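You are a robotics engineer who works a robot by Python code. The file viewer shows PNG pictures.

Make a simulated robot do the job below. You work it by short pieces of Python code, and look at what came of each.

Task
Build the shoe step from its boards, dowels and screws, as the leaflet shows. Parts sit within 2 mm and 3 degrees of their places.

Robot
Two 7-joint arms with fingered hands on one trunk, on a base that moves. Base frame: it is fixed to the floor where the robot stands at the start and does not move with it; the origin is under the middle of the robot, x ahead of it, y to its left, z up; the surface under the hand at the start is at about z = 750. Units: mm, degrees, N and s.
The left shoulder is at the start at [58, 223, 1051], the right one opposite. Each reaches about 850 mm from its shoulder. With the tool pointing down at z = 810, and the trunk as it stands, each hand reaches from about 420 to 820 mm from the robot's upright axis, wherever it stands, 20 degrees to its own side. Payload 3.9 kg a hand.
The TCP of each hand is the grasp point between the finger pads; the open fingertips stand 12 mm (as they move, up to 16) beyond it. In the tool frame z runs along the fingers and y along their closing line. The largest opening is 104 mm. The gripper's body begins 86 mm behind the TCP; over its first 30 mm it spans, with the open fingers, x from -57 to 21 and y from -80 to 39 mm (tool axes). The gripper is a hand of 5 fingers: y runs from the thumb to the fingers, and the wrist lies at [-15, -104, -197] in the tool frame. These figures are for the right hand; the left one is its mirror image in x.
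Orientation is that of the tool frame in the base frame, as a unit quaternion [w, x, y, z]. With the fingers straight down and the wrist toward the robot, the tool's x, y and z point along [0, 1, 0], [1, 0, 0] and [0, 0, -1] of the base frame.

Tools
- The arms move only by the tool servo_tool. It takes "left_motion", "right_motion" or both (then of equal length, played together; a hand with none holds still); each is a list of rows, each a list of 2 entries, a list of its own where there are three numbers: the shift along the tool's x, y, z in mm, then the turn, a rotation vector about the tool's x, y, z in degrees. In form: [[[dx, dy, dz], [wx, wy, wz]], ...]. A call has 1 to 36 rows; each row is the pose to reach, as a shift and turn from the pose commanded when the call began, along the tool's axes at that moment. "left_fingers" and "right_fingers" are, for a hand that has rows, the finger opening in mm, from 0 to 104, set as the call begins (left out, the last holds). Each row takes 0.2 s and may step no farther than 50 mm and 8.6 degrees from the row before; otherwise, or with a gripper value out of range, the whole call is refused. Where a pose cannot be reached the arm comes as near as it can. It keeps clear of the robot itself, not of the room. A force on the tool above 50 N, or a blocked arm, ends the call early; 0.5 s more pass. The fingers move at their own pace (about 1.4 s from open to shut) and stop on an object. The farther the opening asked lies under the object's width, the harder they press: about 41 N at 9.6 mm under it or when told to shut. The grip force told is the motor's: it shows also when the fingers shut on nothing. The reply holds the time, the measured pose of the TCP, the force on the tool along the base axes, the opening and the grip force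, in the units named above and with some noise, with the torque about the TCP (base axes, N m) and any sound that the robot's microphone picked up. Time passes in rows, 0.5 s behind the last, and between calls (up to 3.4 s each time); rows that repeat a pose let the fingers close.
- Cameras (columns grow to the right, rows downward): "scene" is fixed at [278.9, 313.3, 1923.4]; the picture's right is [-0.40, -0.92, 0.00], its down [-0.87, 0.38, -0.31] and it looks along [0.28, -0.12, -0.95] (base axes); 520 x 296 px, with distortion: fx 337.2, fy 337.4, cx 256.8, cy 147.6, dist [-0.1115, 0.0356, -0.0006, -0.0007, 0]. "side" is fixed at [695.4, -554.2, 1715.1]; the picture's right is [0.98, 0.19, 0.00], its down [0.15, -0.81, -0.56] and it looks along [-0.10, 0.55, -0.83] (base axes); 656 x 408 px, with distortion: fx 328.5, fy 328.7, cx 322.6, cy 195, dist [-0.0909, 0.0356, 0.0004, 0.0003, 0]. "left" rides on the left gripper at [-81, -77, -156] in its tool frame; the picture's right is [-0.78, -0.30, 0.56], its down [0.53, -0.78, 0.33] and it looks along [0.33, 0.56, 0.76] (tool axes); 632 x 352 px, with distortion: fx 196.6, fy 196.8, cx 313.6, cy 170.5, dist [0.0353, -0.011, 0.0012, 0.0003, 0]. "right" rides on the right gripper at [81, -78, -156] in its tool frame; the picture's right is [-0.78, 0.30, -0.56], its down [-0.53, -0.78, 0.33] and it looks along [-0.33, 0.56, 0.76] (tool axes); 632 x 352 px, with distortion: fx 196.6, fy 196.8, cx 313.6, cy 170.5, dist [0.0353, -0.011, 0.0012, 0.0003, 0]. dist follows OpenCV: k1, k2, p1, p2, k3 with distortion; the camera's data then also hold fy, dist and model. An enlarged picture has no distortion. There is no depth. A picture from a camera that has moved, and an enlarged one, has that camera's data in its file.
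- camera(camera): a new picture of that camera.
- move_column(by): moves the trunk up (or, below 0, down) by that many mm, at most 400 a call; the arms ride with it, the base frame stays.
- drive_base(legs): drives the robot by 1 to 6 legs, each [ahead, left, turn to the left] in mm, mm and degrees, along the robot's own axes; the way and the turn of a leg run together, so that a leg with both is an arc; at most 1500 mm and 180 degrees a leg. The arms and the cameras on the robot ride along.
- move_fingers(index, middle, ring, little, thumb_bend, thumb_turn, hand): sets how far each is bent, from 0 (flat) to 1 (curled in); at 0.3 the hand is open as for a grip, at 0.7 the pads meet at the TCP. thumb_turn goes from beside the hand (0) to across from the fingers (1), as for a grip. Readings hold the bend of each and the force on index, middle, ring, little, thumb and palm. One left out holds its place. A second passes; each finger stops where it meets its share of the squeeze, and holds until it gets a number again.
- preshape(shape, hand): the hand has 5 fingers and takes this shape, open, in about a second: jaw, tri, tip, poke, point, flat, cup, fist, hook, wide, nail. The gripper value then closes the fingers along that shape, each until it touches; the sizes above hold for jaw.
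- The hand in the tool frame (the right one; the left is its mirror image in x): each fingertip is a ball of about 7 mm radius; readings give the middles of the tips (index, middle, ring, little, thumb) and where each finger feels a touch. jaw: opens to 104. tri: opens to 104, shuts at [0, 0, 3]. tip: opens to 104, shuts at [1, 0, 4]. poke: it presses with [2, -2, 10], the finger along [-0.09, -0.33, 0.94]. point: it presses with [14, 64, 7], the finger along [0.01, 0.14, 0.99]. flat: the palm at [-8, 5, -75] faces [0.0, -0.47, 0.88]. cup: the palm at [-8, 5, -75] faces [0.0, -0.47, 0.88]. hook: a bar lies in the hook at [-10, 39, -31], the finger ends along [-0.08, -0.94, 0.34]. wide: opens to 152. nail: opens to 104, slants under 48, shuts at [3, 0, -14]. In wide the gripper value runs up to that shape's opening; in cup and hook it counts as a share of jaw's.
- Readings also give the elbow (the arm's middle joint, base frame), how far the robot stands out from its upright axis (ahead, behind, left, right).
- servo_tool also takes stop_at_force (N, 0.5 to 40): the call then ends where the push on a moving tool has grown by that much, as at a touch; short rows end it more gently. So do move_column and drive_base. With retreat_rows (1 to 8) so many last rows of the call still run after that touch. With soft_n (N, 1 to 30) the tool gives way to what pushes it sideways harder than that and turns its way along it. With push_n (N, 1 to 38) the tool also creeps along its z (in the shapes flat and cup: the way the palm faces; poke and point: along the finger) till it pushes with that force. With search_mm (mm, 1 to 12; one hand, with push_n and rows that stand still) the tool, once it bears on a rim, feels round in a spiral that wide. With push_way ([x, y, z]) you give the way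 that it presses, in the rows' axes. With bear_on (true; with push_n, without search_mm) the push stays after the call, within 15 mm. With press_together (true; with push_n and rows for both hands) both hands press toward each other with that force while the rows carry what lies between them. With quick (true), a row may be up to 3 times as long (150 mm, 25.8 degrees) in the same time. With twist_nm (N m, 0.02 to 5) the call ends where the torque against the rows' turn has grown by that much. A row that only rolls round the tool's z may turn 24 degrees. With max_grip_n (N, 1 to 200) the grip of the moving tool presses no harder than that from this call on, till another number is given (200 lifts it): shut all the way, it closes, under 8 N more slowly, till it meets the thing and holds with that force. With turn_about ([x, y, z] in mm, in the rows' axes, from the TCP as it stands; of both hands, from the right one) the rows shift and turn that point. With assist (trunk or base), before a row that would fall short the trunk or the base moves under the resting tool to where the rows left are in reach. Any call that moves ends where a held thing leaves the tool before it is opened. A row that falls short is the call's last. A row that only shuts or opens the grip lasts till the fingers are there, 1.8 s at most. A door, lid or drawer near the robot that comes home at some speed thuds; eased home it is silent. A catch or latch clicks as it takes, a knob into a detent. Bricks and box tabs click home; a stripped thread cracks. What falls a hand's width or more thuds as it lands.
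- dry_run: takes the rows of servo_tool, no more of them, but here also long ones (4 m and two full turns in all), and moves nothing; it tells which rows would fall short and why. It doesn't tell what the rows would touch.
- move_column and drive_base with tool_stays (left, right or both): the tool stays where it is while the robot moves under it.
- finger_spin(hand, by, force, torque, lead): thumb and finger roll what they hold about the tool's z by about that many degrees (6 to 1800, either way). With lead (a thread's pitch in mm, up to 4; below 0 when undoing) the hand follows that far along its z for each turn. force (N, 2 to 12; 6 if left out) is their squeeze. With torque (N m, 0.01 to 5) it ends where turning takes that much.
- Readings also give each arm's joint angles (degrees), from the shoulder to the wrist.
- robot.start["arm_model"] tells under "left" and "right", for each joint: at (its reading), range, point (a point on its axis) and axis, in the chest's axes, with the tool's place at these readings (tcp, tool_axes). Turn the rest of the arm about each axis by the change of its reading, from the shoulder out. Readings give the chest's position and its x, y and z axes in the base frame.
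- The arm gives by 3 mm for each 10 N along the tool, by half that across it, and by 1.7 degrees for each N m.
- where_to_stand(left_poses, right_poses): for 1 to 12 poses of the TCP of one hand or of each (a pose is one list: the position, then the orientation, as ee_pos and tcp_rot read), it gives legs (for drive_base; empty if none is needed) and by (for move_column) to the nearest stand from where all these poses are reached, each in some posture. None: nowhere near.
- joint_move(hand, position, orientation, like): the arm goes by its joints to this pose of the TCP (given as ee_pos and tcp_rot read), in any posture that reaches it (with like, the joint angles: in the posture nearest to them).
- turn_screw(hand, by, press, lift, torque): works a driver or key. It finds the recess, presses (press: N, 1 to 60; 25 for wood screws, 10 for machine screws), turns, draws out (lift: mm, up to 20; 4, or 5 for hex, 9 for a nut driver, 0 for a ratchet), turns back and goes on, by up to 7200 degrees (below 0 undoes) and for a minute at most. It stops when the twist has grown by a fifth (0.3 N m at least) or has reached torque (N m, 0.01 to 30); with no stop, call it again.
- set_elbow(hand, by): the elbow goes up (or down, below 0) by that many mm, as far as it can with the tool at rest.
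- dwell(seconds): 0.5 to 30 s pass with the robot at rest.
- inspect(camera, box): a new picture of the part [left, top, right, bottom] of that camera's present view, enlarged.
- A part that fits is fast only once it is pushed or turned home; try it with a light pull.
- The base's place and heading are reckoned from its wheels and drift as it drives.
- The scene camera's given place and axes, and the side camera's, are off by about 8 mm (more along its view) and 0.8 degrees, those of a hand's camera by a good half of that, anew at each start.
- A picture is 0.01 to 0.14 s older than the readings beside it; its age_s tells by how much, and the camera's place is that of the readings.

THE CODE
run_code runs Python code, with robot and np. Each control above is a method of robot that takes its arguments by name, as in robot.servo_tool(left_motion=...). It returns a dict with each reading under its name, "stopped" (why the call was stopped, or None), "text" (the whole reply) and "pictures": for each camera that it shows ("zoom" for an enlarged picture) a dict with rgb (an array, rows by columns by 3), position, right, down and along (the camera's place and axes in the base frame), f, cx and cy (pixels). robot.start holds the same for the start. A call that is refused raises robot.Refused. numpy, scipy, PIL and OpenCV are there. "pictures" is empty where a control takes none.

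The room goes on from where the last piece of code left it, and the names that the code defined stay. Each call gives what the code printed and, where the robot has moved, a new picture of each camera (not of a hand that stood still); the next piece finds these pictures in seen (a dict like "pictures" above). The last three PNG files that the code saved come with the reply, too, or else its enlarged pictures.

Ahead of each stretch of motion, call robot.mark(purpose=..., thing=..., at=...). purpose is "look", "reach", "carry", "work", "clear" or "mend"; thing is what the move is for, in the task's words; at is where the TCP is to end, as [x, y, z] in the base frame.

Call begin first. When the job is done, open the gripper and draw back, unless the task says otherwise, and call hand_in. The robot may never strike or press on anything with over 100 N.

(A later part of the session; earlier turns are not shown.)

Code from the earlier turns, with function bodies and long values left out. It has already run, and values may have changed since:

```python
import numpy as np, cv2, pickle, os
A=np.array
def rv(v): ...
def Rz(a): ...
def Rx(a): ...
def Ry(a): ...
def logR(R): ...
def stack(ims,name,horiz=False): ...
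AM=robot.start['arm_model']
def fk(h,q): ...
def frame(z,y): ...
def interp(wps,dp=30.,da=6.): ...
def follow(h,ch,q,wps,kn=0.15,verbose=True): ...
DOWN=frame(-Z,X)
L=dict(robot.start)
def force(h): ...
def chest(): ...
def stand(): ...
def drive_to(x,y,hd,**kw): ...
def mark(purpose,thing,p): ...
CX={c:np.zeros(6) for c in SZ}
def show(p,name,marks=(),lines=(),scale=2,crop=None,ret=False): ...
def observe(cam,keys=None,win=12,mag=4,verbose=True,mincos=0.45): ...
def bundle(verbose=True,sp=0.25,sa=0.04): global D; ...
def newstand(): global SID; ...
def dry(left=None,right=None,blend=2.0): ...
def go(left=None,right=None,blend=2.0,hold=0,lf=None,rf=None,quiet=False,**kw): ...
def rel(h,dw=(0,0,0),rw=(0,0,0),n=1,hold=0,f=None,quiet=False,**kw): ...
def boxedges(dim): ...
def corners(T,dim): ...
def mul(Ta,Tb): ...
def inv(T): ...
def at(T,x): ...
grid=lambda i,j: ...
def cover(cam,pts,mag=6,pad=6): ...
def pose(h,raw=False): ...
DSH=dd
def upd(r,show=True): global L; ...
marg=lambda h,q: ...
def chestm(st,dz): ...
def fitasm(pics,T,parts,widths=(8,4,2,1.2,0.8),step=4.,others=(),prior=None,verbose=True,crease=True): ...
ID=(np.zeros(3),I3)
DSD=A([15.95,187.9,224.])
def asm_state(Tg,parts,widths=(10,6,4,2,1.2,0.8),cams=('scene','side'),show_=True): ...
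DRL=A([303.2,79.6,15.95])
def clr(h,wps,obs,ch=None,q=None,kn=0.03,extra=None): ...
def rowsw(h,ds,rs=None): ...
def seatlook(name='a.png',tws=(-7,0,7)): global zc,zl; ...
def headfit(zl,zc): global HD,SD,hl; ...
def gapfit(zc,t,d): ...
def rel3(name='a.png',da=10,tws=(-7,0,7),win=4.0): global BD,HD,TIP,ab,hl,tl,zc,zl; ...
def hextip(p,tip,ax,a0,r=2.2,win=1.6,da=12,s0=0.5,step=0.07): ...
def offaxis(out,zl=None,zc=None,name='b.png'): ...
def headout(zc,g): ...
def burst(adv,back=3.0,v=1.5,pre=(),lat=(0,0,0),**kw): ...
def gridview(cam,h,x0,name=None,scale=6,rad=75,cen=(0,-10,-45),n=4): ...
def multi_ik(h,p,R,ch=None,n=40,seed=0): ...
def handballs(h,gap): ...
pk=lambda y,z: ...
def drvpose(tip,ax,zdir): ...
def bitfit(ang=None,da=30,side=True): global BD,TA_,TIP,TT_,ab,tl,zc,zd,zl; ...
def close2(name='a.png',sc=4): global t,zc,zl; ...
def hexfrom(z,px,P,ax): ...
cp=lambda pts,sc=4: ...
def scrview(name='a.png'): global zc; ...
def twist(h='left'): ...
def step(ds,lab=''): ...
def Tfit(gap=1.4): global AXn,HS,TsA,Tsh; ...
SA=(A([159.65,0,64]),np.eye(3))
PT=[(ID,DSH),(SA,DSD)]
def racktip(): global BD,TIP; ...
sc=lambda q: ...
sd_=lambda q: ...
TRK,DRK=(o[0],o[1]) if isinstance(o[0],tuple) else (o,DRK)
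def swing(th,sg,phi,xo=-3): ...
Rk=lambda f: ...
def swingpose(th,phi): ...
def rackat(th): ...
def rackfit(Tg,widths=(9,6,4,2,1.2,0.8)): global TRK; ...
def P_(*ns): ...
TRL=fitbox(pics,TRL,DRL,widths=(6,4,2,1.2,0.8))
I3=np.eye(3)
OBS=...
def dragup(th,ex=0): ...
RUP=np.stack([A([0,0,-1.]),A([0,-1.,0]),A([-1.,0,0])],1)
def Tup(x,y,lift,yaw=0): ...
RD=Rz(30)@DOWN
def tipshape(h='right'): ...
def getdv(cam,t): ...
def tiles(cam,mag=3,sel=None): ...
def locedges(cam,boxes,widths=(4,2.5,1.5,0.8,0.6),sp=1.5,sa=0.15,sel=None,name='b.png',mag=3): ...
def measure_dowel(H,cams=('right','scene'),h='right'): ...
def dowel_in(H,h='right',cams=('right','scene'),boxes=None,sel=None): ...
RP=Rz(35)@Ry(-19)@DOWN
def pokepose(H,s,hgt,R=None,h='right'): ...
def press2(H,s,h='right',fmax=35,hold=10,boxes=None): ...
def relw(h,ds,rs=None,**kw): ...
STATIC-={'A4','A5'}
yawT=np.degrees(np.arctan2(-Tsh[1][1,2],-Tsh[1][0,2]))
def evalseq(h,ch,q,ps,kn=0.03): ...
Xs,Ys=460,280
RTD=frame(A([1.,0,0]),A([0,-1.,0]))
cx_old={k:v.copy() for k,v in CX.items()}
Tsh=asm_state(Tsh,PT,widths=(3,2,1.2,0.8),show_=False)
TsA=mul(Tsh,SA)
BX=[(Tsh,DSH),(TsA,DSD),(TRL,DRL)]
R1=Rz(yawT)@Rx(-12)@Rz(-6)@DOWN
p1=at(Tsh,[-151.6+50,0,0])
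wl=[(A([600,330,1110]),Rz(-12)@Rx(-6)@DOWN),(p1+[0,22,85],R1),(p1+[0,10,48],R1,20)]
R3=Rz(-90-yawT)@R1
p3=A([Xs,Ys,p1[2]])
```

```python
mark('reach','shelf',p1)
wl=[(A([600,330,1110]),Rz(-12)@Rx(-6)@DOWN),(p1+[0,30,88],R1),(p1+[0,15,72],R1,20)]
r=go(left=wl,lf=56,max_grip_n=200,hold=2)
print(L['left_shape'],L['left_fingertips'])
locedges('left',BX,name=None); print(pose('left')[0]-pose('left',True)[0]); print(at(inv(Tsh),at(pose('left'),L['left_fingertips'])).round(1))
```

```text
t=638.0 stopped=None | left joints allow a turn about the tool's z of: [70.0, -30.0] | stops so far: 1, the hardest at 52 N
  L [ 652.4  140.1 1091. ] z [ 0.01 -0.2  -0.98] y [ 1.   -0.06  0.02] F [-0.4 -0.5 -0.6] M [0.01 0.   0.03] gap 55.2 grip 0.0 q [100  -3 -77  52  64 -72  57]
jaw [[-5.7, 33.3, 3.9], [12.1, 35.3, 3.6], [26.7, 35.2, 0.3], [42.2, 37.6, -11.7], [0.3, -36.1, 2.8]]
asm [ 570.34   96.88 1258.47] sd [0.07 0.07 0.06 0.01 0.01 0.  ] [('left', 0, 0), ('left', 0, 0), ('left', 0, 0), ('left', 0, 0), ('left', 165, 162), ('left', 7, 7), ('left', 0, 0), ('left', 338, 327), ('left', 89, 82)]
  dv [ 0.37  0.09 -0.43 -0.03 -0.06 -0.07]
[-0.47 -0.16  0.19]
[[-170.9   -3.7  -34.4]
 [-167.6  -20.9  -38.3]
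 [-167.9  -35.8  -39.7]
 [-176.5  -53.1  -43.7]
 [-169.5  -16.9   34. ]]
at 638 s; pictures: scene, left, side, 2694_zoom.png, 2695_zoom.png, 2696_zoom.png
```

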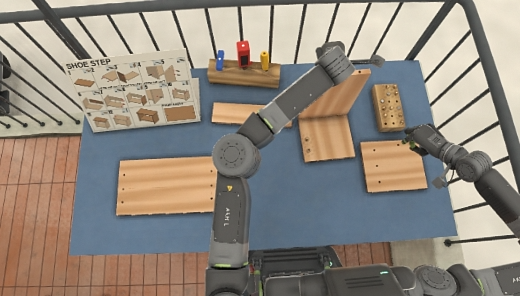

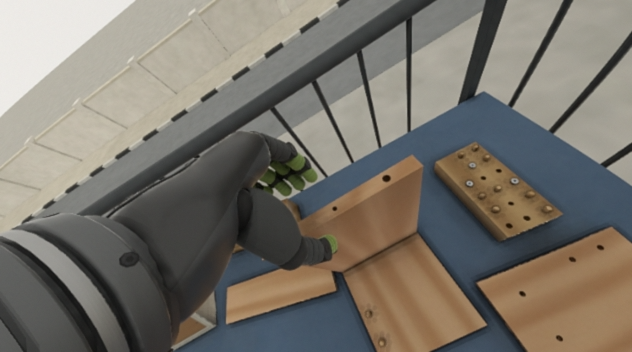

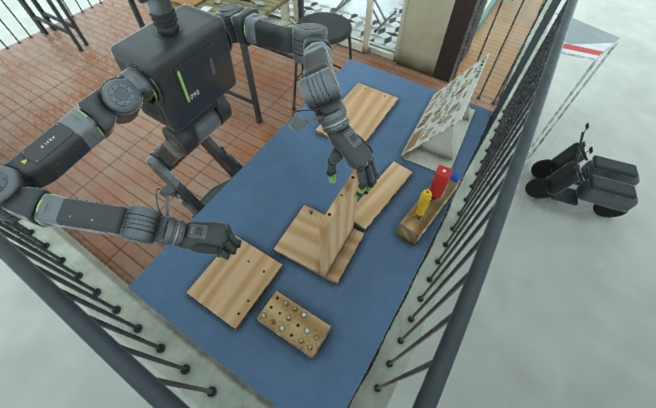

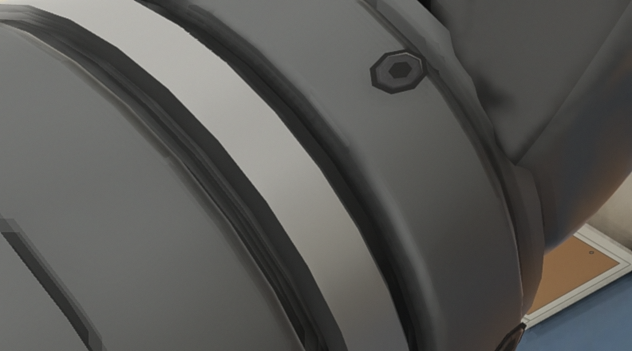

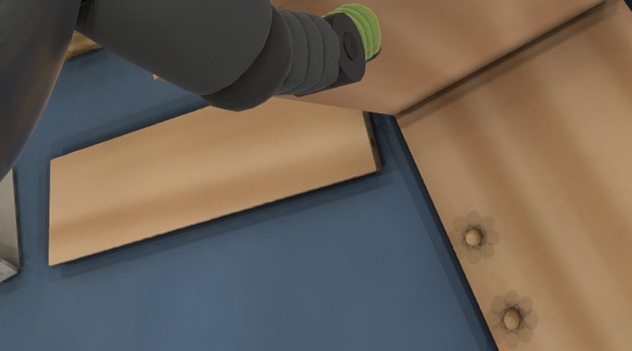

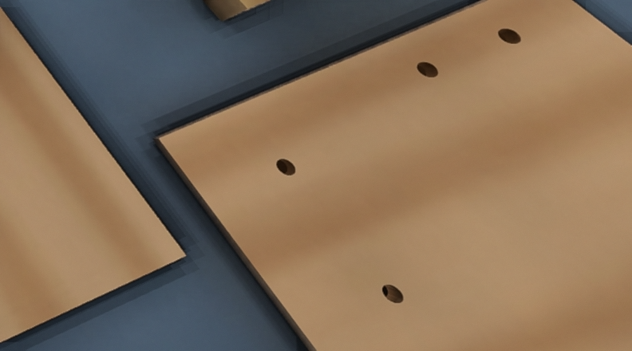

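```python
r=go(left=[(p1+[0,6,30],R1,20),(p1,R1,14)],hold=0,quiet=True)
r=rel('left',f=0,hold=2)
print(L['left_finger forces'],L['left_fingertips'])
T0_=Tsh; Tsh=asm_state(Tsh,PT,widths=(8,6,4,2,1.2,0.8)); print('moved',(Tsh[0]-T0_[0]).round(1),logR(Tsh[1]@T0_[1].T).round(1))
GL=mul(inv(Tsh),pose('left')); print(GL[0].round(1),GL[1].round(2))
```

```text
t=642.3 stopped=None | left joints allow a turn about the tool's z of: [70.0, -40.0] | stops so far: 1, the hardest at 52 N
  L [ 652.8  126.4 1020.5] z [ 0.02 -0.21 -0.98] y [ 1.   -0.06  0.03] F [ 2.3 -0.3  1. ] M [-0.01 -0.07 -0.25] gap 5.0 grip 41.1 q [ 96  -2 -87  55  64 -64  64]
[20.9, 11.2, 6.7, 1.6, 38.5, 0.0] [[-6.1, 10.8, 4.6], [10.9, 10.1, 3.3], [28.0, 7.8, 0.8], [42.5, 6.8, -12.1], [-0.5, -13.5, 2.3]]
asm [650.59 126.29 918.12] sd [0.01 0.02 0.03 0.01 0.   0.01] [('scene', 366, 356), ('side', 484, 356)]
moved [-0.1 -0.  -0.1] [ 0. -0.  0.]
[-102.4   -0.    -2.2] [[ 0.21 -0.03  0.98]
 [-0.97  0.11  0.21]
 [-0.11 -0.99 -0.01]]
at 642 s; pictures: scene, left, side, a.png
```

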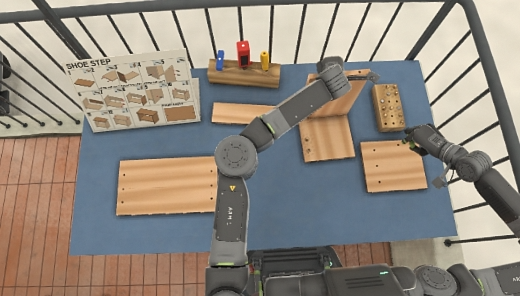

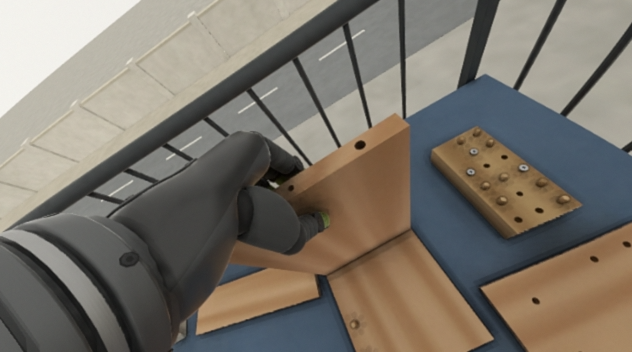

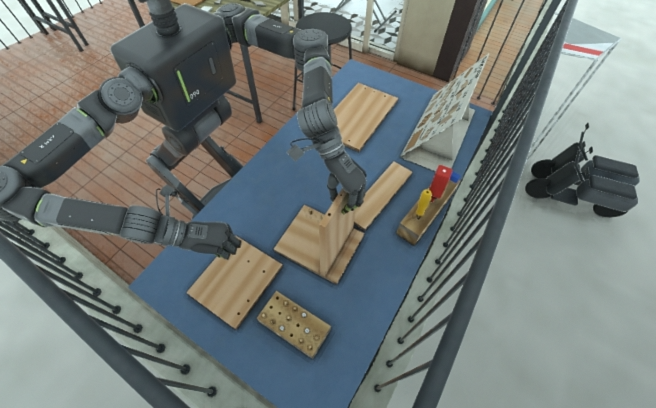

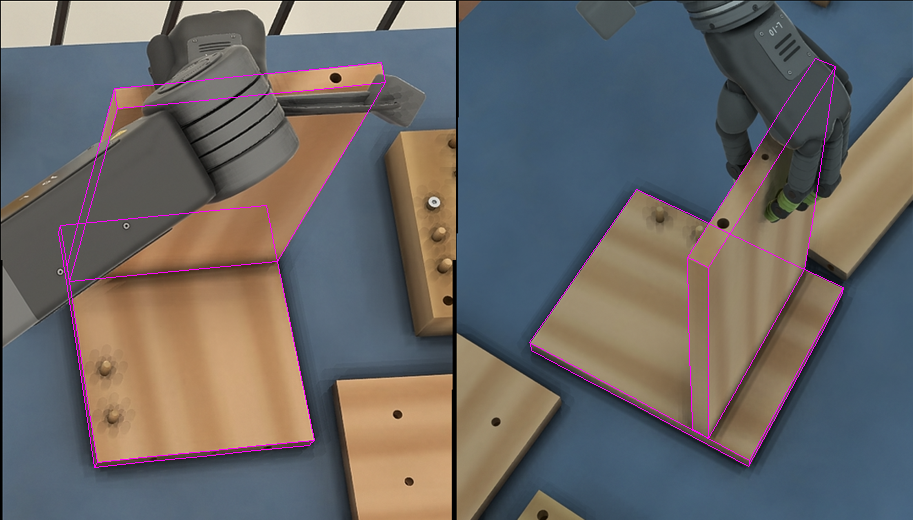

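```python
p,R=pose('left'); mark('carry','shelf with left side',A([Xs,Ys,p[2]]))
r=go(left=[(p+[0,0,10],Ry(1.5)@R,5),(p+[-8,0,38],Ry(4)@R,10)],hold=1)
Tsh=asm_state((Tsh[0]+[-12,0,30],Tsh[1]),PT,widths=(16,12,8,6,4,2,1.2,0.8))
print(Tsh[1].round(3),A(list(corners(mul(Tsh,SA),DSD))).round(1).tolist()[4:])
g=mul(inv(Tsh),pose('left')); print('grip',g[0].round(1),logR(g[1]@GL[1].T).round(1))
```

```text
t=644.7 stopped=None | left joints allow a turn about the tool's z of: [70.0, -30.0] | stops so far: 1, the hardest at 52 N
  L [ 641.3  125.7 1058.3] z [-0.05 -0.21 -0.98] y [ 1.   -0.06 -0.04] F [ -0.3   0.1 -11. ] M [-0.01 -0.28  0.  ] gap 4.3 grip 40.9 q [100  -4 -84  52  70 -69  60]
asm [642.68 129.34 954.61] sd [0.02 0.02 0.04 0.01 0.01 0.01] [('scene', 304, 230), ('side', 516, 336)]
[[ 0.02  0.14 -0.99]
 [ 0.03 -0.99 -0.14]
 [-1.   -0.02 -0.03]] [[680.1, 233.5, 790.3], [458.5, 201.0, 784.8], [707.4, 47.6, 786.2], [485.8, 15.2, 780.7]]
grip [-103.8    1.1   -0.6] [ 5.2 -5.3  0.8]
at 646 s; pictures: scene, left, side, a.png
```

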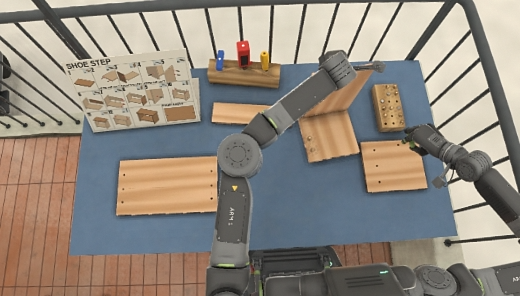

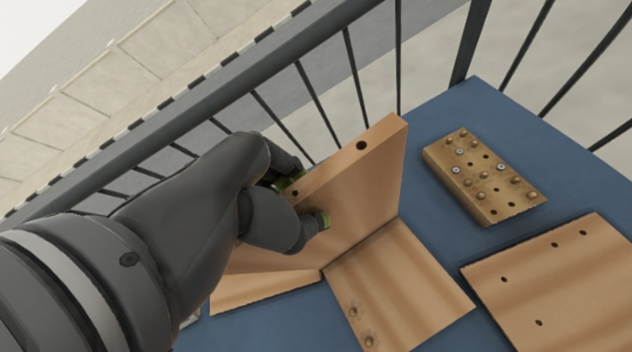

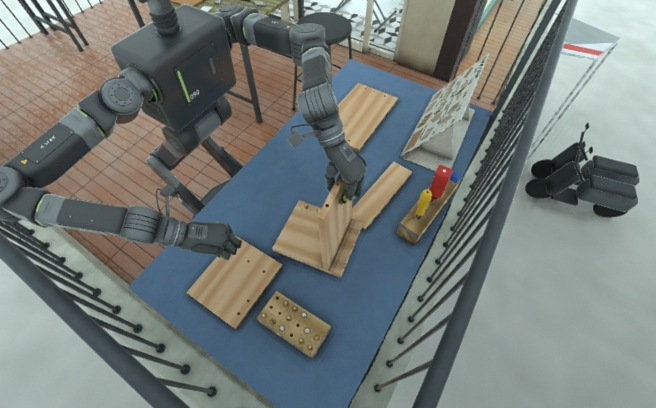

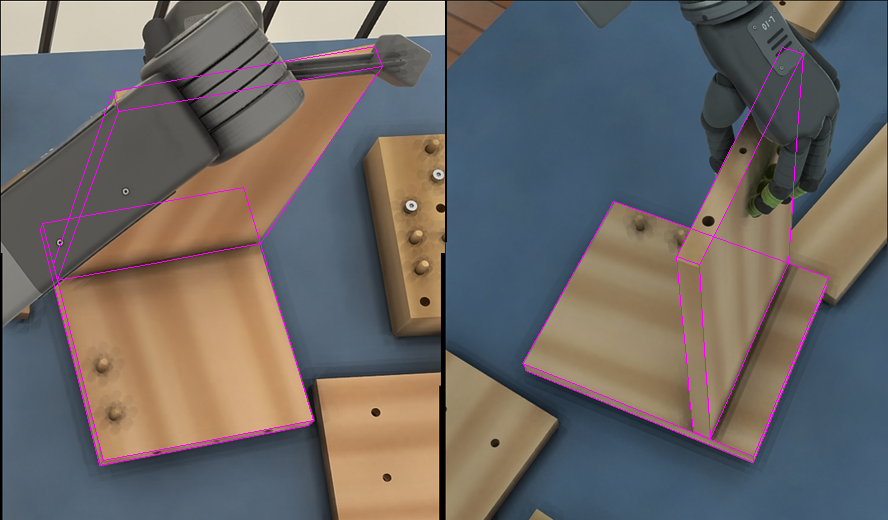

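```python
GL=mul(inv(Tsh),pose('left'))
ws=[mul(Tup(600,160,34,-15),GL)+(20,4.5),mul(Tup(520,235,34,-55),GL)+(25,5),mul(Tup(Xs+4,Ys-4,30,-87),GL)+(20,4.5),mul(Tup(Xs,Ys,10,-90),GL)+(8,3)]
print([w[0].round() for w in ws]); clr('left',ws,OBS,extra=handballs('left',16))
r=go(left=ws,hold=3)
Tsh=asm_state(mul(pose('left'),inv(GL)),PT,widths=(12,8,6,4,2,1.2,0.8))
print(Tsh[1].round(3),A(list(corners(mul(Tsh,SA),DSD))).round(1).tolist()[4:])
g=mul(inv(Tsh),pose('left')); print('grip',g[0].round(1),logR(g[1]@GL[1].T).round(1))
```

```text
[array([ 600.,  159., 1055.]), array([ 519.,  234., 1055.]), array([ 463.,  275., 1051.]), array([ 459.,  279., 1031.])]
  err 0.0 marg 19 {'leaf': 355, 'rack': 284, 'key': 372, 'yel': 227, 'drv': 265} rail 282 end [ 86  23 -68  79 113 -91 -37]
t=655.0 stopped=None | left joints allow a turn about the tool's z of: [50.0, -210.0] | stops so far: 1, the hardest at 52 N
  L [ 462.1  279.5 1031.1] z [-0.23  0.11 -0.97] y [-0.2  -0.98 -0.06] F [  0.   -0.9 -11.7] M [-0.27  0.03 -0.05] gap 4.2 grip 40.9 q [ 86  23 -67  78 112 -92 -37]
asm [462.19 279.33 928.54] sd [0.02 0.02 0.03 0.01 0.01 0.01] [('scene', 455, 288), ('side', 503, 438)]
[[ 0.01 -1.    0.04]
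 [-0.03  0.04  1.  ]
 [-1.   -0.01 -0.03]] [[555.2, 222.4, 763.2], [564.3, 446.1, 756.3], [367.4, 230.0, 761.7], [376.6, 453.7, 754.9]]
grip [-102.5   -0.7   -3. ] [-2.3 -1.9  0.8]
at 656 s; pictures: scene, left, side, a.png
```

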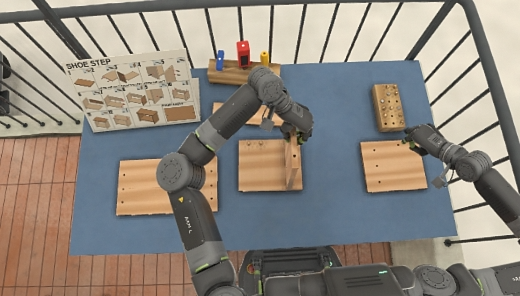

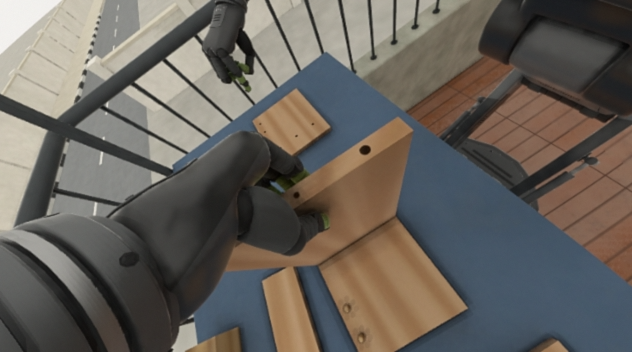

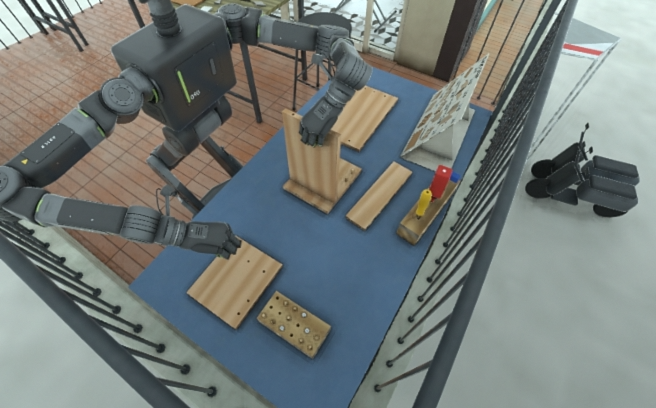

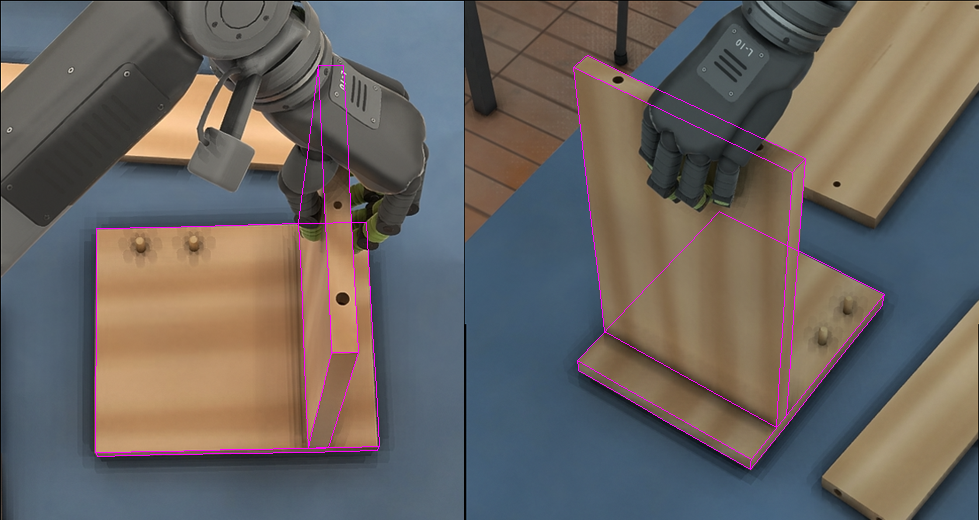

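```python
r=relw('left',[(0,0,-3),(0,-0.5,-6.5),(-0.5,-2,-9.5),(-1,-3.5,-12),(-1,-4.5,-14),(-1,-4.5,-14)],[(0.3,0,1.5),(0.4,0,2.3),(0.4,0,2.3),(0.3,0,2.3),(0,0,2.3),(0,0,2.3)])
Tsh=asm_state((Tsh[0]-[0,0,10],Rz(-90)@RUP),PT,widths=(12,8,6,4,2,1.2,0.8)); TsA=mul(Tsh,SA)
print(Tsh[1].round(3),A(list(corners(mul(Tsh,SA),DSD))).round(1).tolist()[4:])
```

```text
t=657.7 stopped=None | left joints allow a turn about the tool's z of: [60.0, -210.0] | stops so far: 1, the hardest at 52 N
  L [ 459.7  275.6 1021.3] z [-0.23  0.1  -0.97] y [-0.16 -0.98 -0.06] F [ 1.   2.6 -1.1] M [-0.09 -0.   -0.08] gap 4.2 grip 40.9 q [ 85  23 -68  80 111 -90 -35]
asm [460.28 279.55 917.96] sd [0.02 0.01 0.03 0.   0.01 0.01] [('scene', 441, 414), ('side', 498, 426)]
[[ 0. -1. -0.]
 [ 0. -0.  1.]
 [-1. -0.  0.]] [[554.4, 232.1, 750.3], [553.8, 456.1, 750.7], [366.5, 231.6, 750.2], [365.9, 455.6, 750.6]]
at 658 s; pictures: scene, left, side, a.png
```

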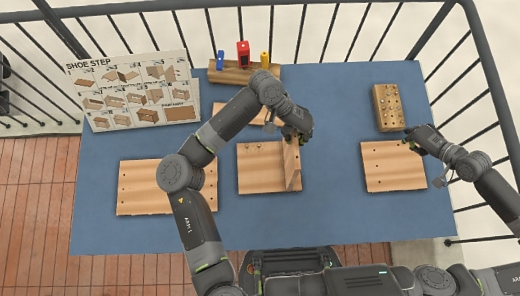

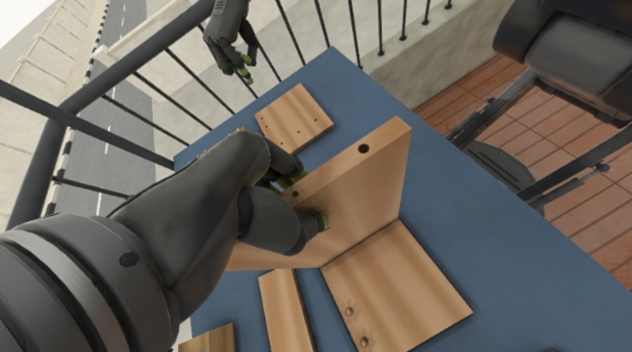

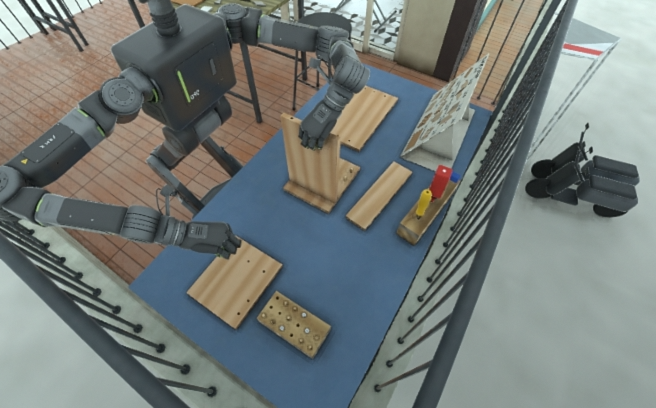

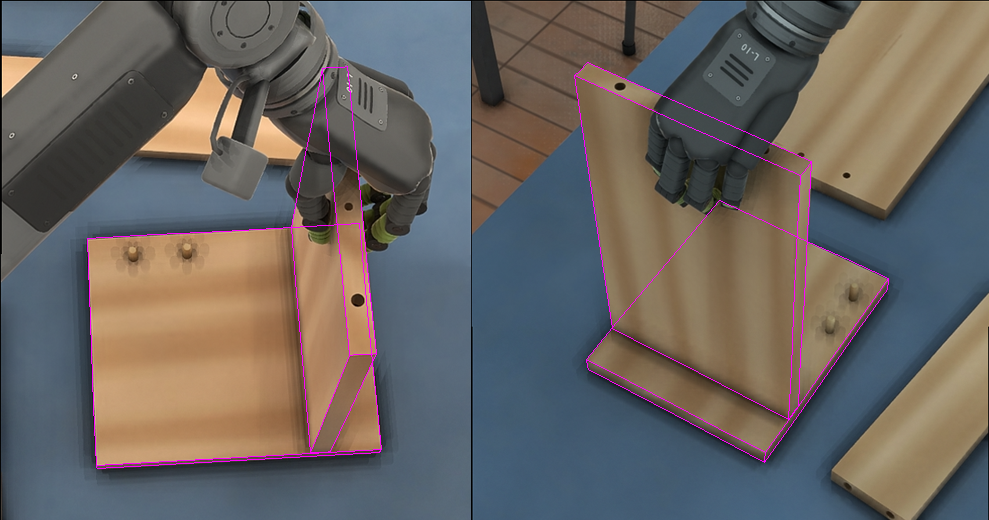

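```python
p,R=pose('left'); yr=np.degrees(np.arctan2(-TRL[1][0,0],TRL[1][1,0])); print(yr)
RR=Rz(yr-2)@DOWN; pg=TRL[0]*[1,1,0]+[0,0,763]-TRL[1][:,0]*2
ws=[(p+[0,2,2],R,0.7),(p+[8,4,45],R,20),(p+[20,10,85],R,25)]
mark('clear','shelf',ws[-1][0])
w2=[(A([570,345,1095]),Rz(-65)@DOWN),(A([650,390,950]),Rz(-25)@DOWN),(pg+[0,0,75],RR),(pg+[0,0,38],RR,20)]
q0=follow('left',chest(),L['left_joint angles'],[(w[0],w[1]) for w in ws],0.03,verbose=False)[1][-1]
clr('left',ws[2:]+w2+[(pg,RR)],{'shelf':(Tsh,DSH),'side':(TsA,DSD),**OBS},q=q0,extra=handballs('left',104))
r=go(left=ws,lf=70,blend=1.5)
mark('reach','rail',pg)
r=go(left=w2,lf=104,hold=2)
Tsh=asm_state(Tsh,PT,widths=(4,2,1.2,0.8),show_=False); TsA=mul(Tsh,SA); BX=[(Tsh,DSH),(TsA,DSD),(TRL,DRL)]
locedges('left',BX+[(TRK,DRK)]); print(pose('left')[0]-pose('left',True)[0]); print(at(inv(TRL),at(pose('left'),L['left_fingertips'])).round(1))
```

```text
-6.927852479086482
  err 0.0 marg 19 {'shelf': 11, 'side': 48, 'leaf': 137, 'rack': 54, 'key': 86, 'yel': 73, 'drv': 65} rail 246 end [ 69  24 -85  60  49 -45  41]
t=663.1 stopped=None | left joints allow a turn about the tool's z of: [40.0, -190.0] | stops so far: 1, the hardest at 52 N
  L [ 478.2  286.6 1102.9] z [-0.23  0.1  -0.97] y [-0.16 -0.98 -0.06] F [ 0.3 -0.6 -0.1] M [-0.03 -0.   -0.01] gap 70.7 grip 0.0 q [ 93  20 -63  70 114 -99 -36]
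t=666.9 stopped=None | left joints allow a turn about the tool's z of: [60.0, -80.0] | stops so far: 1, the hardest at 52 N
  L [669.4 388.9 800.2] z [ 0. -0. -1.] y [ 0.99 -0.16  0.  ] F [-0.   0.3  0.4] M [-0.01  0.02  0.  ] gap 97.8 grip 0.1 q [ 71  26 -82  65  50 -49  40]
asm [460.65 278.47 918.06] sd [0.02 0.01 0.02 0.   0.01 0.01] [('scene', 541, 524), ('side', 524, 437)]
asm [582.11 320.82 957.55] sd [0.04 0.07 0.04 0.01 0.01 0.01] [('left', 0, 0), ('left', 139, 134), ('left', 13, 8), ('left', 25, 19), ('left', 154, 124), ('left', 76, 55), ('left', 0, 0), ('left', 142, 115), ('left', 116, 110)]
  dv [ 1.37  2.02  0.19  0.22 -0.32 -0.09]
[-0.83  0.65 -0.88]
[[-12.2 -57.   39.4]
 [  5.  -59.8  37.8]
 [ 21.  -60.2  41.4]
 [ 36.9 -55.7  60.3]
 [ -1.7  58.3  38.8]]
at 670 s; pictures: scene, left, side, b.png
```

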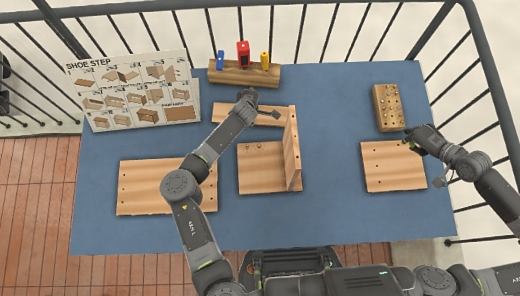

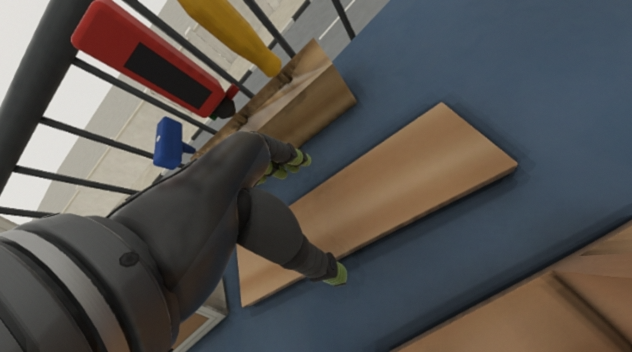

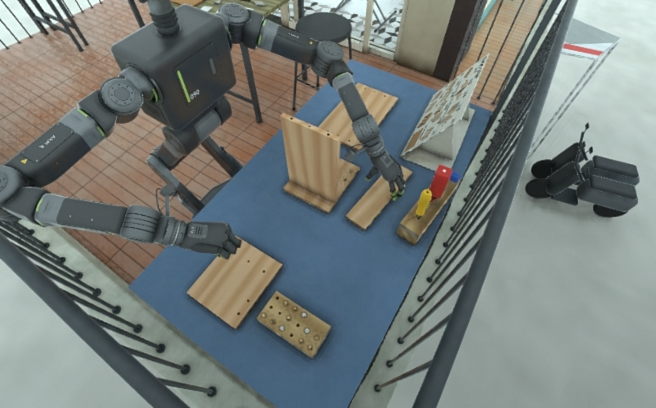

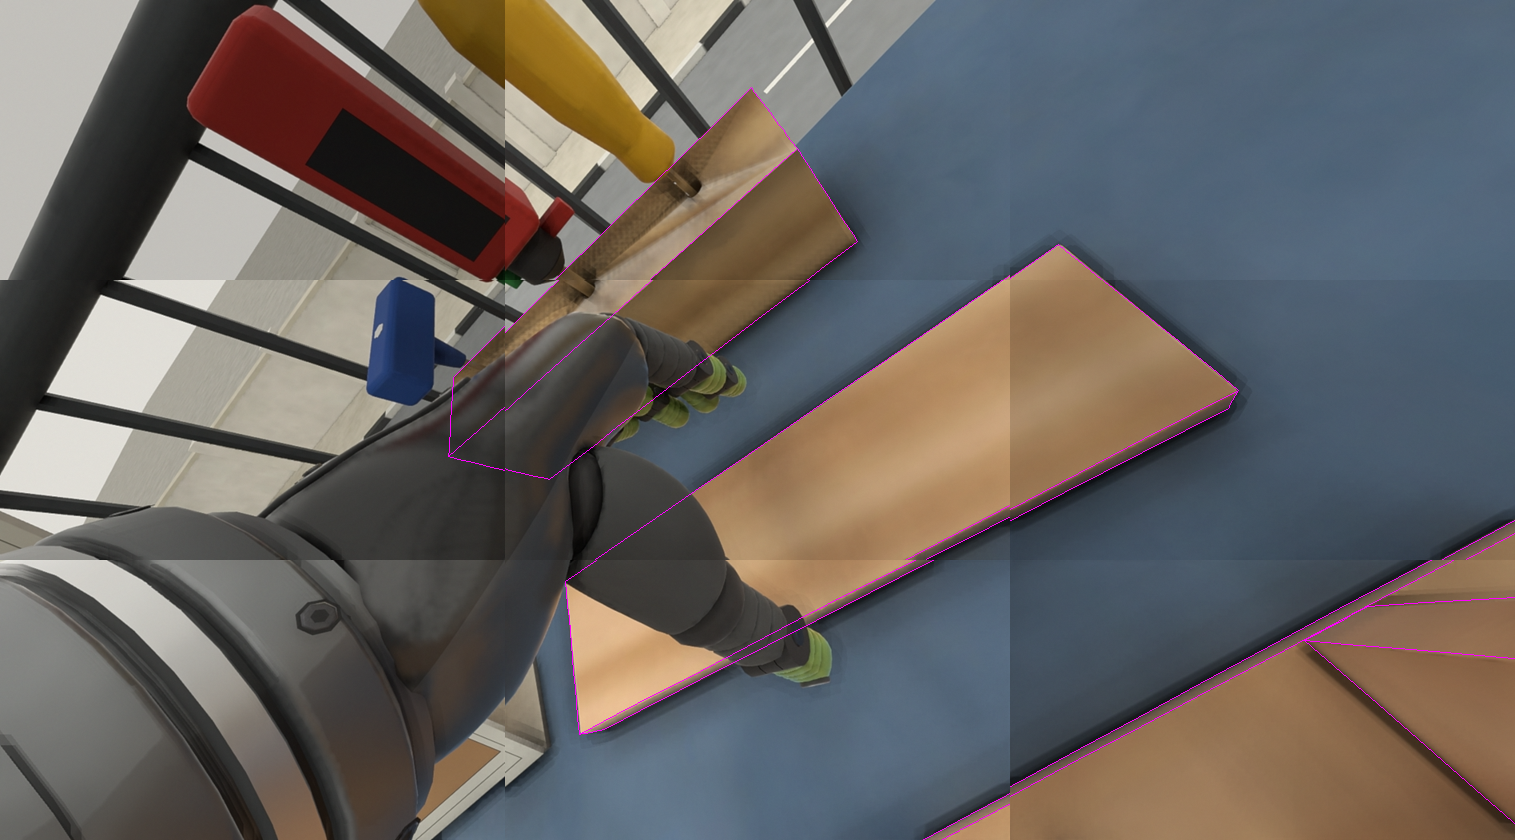

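```python
p,R=pose('left')
r=go(left=[(p+[0,1,-25],R,16),(p+[0,1,-36.8],R,8)],quiet=True); print(force('left'))
r=rel('left',f=0,hold=2)
print(L['left_finger forces'],L['left_fingertips'],L.get('left_touch'))
T0_=TRL
def railfit(Tg,cams=('scene','side'),widths=(8,6,4,2,1.2,0.8),others=(),hand=None,name='a.png'):
    pics=[cover(c,list(corners(Tg,DRL+30)),6,pad=8) for c in cams]
    if hand: pics+=tiles(hand)
    T=fitasm(pics,Tg,[(ID,DRL)],widths=widths,others=[(a[0],a[1],A(b)) for a,b in others])
    if name: stack([show(p_,None,lines=[[at(T,a),at(T,b)] for a,b,_,_ in boxedges(DRL)],scale=1.0) for p_ in pics[:len(cams)]],name,True)
    return T
TRL=railfit(TRL,others=BX[:2]); print('moved',(TRL[0]-T0_[0]).round(1),logR(TRL[1]@T0_[1].T).round(1))
GL=mul(inv(TRL),pose('left')); print(GL[0].round(1),GL[1].round(2))
```

```text
[ 0.01 -0.85 -0.6 ]
t=676.1 stopped=None | left joints allow a turn about the tool's z of: [50.0, -70.0] | stops so far: 1, the hardest at 52 N
  L [668.7 391.4 764.1] z [ 0. -0. -1.] y [ 0.99 -0.16  0.  ] F [0.5 0.4 0.8] M [-0.05 -0.01 -0.06] gap 62.9 grip 41.3 q [ 68  24 -82  60  48 -45  39]
[19.2, 13.9, 6.5, 0.0, 38.6, 0.0] [[-5.6, 48.0, 6.6], [11.5, 46.2, 3.8], [27.3, 46.5, 0.3], [42.5, 45.5, -12.9], [-0.7, -41.1, 3.9]] [[-5.9, 42.1, -0.8], [10.7, 42.6, 4.3], [27.8, 41.1, 0.0], None, [-0.8, -36.6, 2.2]]
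asm [671.92 392.44 757.93] sd [0.01 0.03 0.04 0.02 0.08 0.01] [('scene', 167, 155), ('side', 213, 185)]
moved [ 3.4 -0.9  0.2] [-0.   0.2  1.2]
[-1.3  3.1  6.1] [[ 1.   -0.06 -0.  ]
 [-0.06 -1.   -0.01]
 [-0.    0.01 -1.  ]]
at 676 s; pictures: scene, left, side, a.png
```

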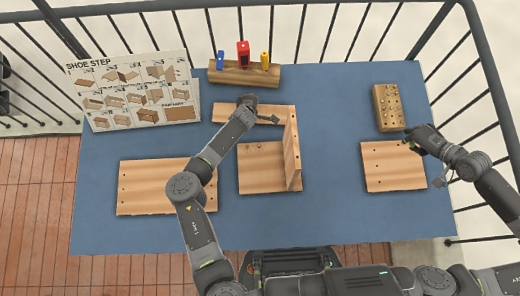

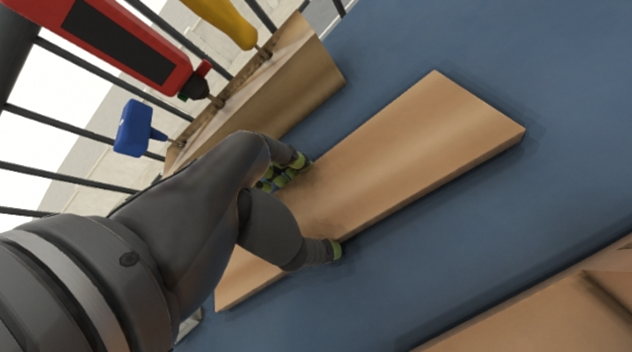

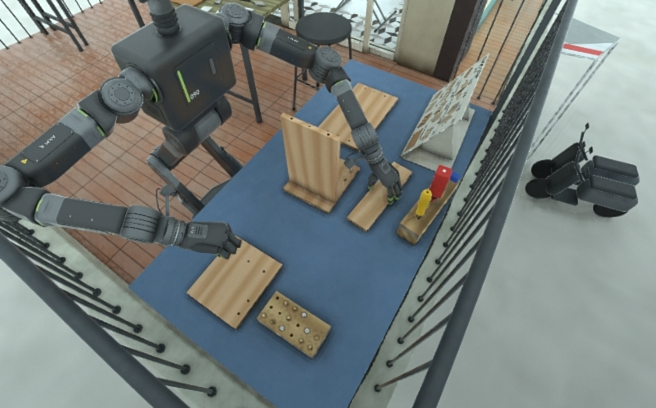

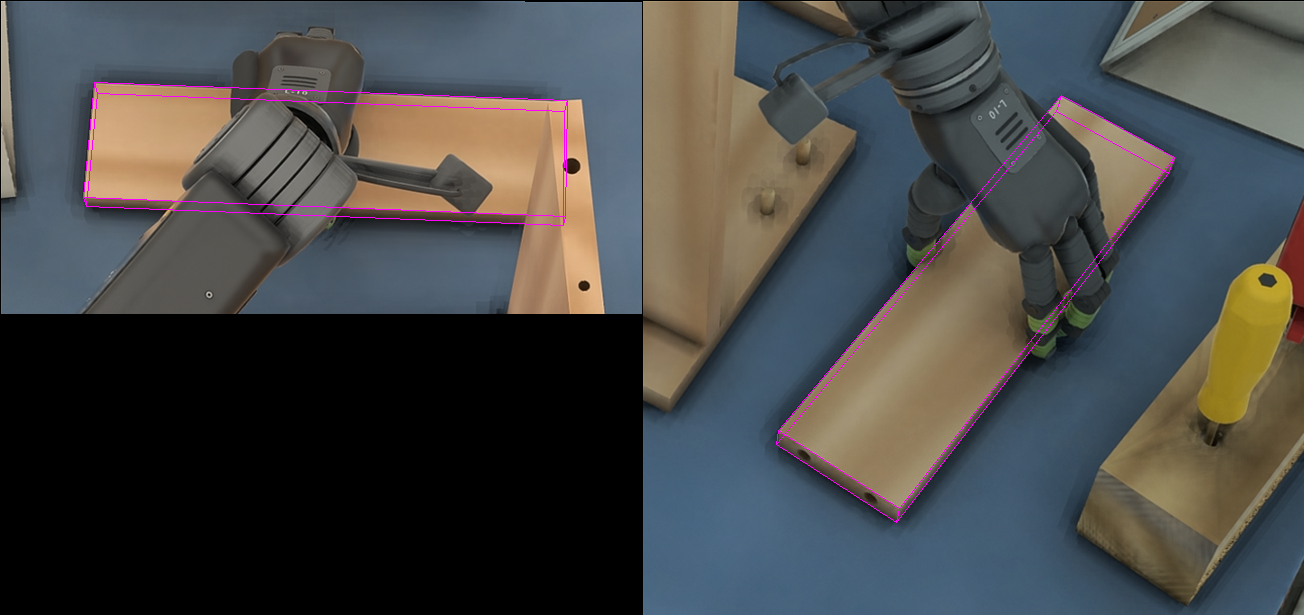

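```python
def boxpts(T,d,n=(7,3,2)):
    g=np.stack(np.meshgrid(*[np.linspace(-.5,.5,k) for k in n],indexing='ij'),-1).reshape(-1,3); return at(T,g*A(d))
def held(G,d,n=(9,3,2)): return lambda P:[(x,0) for x in boxpts(mul(P,inv(G)),d,n)]
def both(*fs): return lambda P:sum([f(P) for f in fs],[])
RLf=np.stack([A([-1.,0,0]),A([0,0,1.]),A([0,1.,0])],1)   # rail axes in shelf frame: long=-a, width=+c, face=+b
print(np.linalg.det(RLf))
SR=(A([0,-76.1,64+52.8]),RLf)
TRt=mul(Tsh,SR); print(TRt[0].round(1),TRt[1].round(3))
def railat(gap,d=(0,0,0)): return mul((TRt[0]+[0,0,gap]+A(d),TRt[1]),GL)
p,R=pose('left'); pe,Re=railat(27); wv=logR(Re@R.T); print(wv)
ws=[(p+[3,10,40],R,16),(p+[0,35,130],rv(wv*.12)@R),(A([630,440,975]),rv(wv*.5)@R,40,7),(A([560,415,985]),rv(wv*.92)@R,40,7),(pe+[0,2,20],Re,20,5),(pe,Re,10)]
OB={'shelf':(Tsh,DSH),'side':((TsA[0]+[0,0,9],TsA[1]),DSD+[18,0,0]),'table':((A([520,360,700]),I3),A([720,1360,100])),**OBS}
clr('left',ws,OB,extra=both(handballs('left',80),held(GL,DRL)))
clr('left',ws[1:-1],OB,q=follow('left',chest(),L['left_joint angles'],[w[:2] for w in ws[:2]],0.03,verbose=False)[1][-1],extra=both(handballs('left',80),held(GL,DRL)))
dry(left=ws+[railat(0)])
```

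```text
1.0
[535.7 395.9 918.1] [[-0.   -0.01 -1.  ]
 [-0.    1.   -0.01]
 [ 1.    0.   -0.  ]]
[ 65.13 -71.84 -65.03]
  err 0.0 marg 22 {'shelf': 12, 'side': 9, 'table': -3, 'leaf': 25, 'rack': 60, 'key': 74, 'yel': 81, 'drv': 71} rail 247 end [ 45  61 -74 120 -54 -24  22]
  err 0.0 marg 22 {'shelf': 32, 'side': 29, 'table': 63, 'leaf': 25, 'rack': 105, 'key': 74, 'yel': 96, 'drv': 78} rail 247 end [ 49  63 -76 122 -48 -24  19]
rows 25 every row is in reach
left fingertips at the last pose, as now bent (base frame): [[627.0, 133.0, 908.0], [626.0, 135.0, 925.0], [622.0, 135.0, 942.0], [610.0, 140.0, 956.0], [657.0, 217.0, 918.0]]
at 676 s; pictures: scene, side
```

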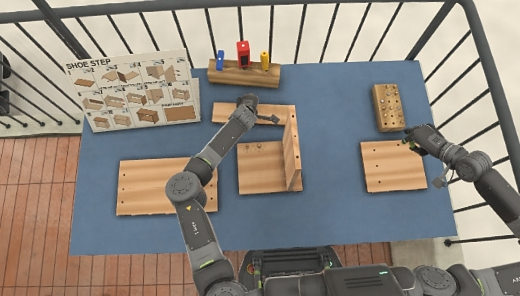

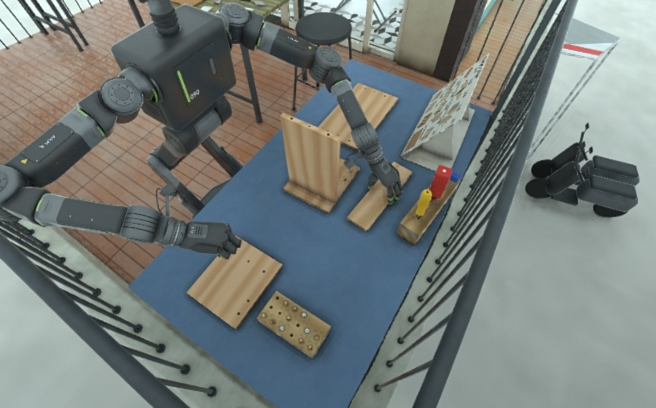

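```python
pe,Re=railat(33)
ws=[(p+[3,10,40],R,16),(p+[0,28,130],rv(wv*.12)@R),(A([630,432,975]),rv(wv*.5)@R,40,7),(A([560,412,985]),rv(wv*.92)@R,40,7),(pe+[0,2,15],Re,20,5),(pe,Re,10)]
mark('carry','rail',railat(0)[0])
r=go(left=ws,hold=3)
Tsh=asm_state(Tsh,PT,widths=(3,2,1.2,0.8),show_=False); TsA=mul(Tsh,SA); BX=[(Tsh,DSH),(TsA,DSD)]
locedges('left',BX)
TRL=railfit(mul(pose('left'),inv(GL)),others=BX,hand='left',widths=(10,6,4,2,1.2,0.8))
TRt=mul(Tsh,SR); e=mul(inv(TRt),TRL); print('bottom off (world)',(at(TRL,[-151.6,0,0])-at(TRt,[-151.6,0,0])).round(2),'rot',logR(TRL[1]@TRt[1].T).round(2))
g=mul(inv(TRL),pose('left')); print('grip',g[0].round(1),logR(g[1]@GL[1].T).round(1))
```

```text
t=682.3 stopped=None | left joints allow a turn about the tool's z of: [170.0, -240.0] | stops so far: 1, the hardest at 52 N
  L [530.5 397.6 948.9] z [ 1.    0.   -0.01] y [ 0.   -1.   -0.06] F [-1.3  0.1 -2.4] M [-0.01  0.01 -0.01] gap 62.6 grip 41.2 q [ 57  62 -88 120 -55 -29  27]
asm [460.68 278.45 918.08] sd [0.02 0.01 0.02 0.   0.01 0.01] [('scene', 475, 454), ('side', 544, 432)]
asm [373.17 477.57 872.62] sd [0.16 0.09 0.15 0.02 0.02 0.04] [('left', 38, 38), ('left', 44, 44), ('left', 48, 44), ('left', 39, 37), ('left', 40, 29), ('left', 15, 14), ('left', 0, 0), ('left', 0, 0), ('left', 0, 0)]
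  dv [-0.01  1.89  0.   -0.01  0.01  0.03]
asm [536.49 396.22 950.79] sd [0.02 0.02 0.04 0.01 0.01 0.03] [('scene', 185, 128), ('side', 283, 164), ('left', 0, 0), ('left', 11, 11), ('left', 18, 18), ('left', 0, 0), ('left', 66, 47), ('left', 39, 27), ('left', 0, 0), ('left', 64, 36), ('left', 0, 0)]
bottom off (world) [ 1.76  2.25 32.68] rot [ 0.74 -0.38  0.5 ]
grip [-0.8  2.9  5.3] [-0.1  0.6  0.6]
at 682 s; pictures: scene, left, side, b.png, a.png
```

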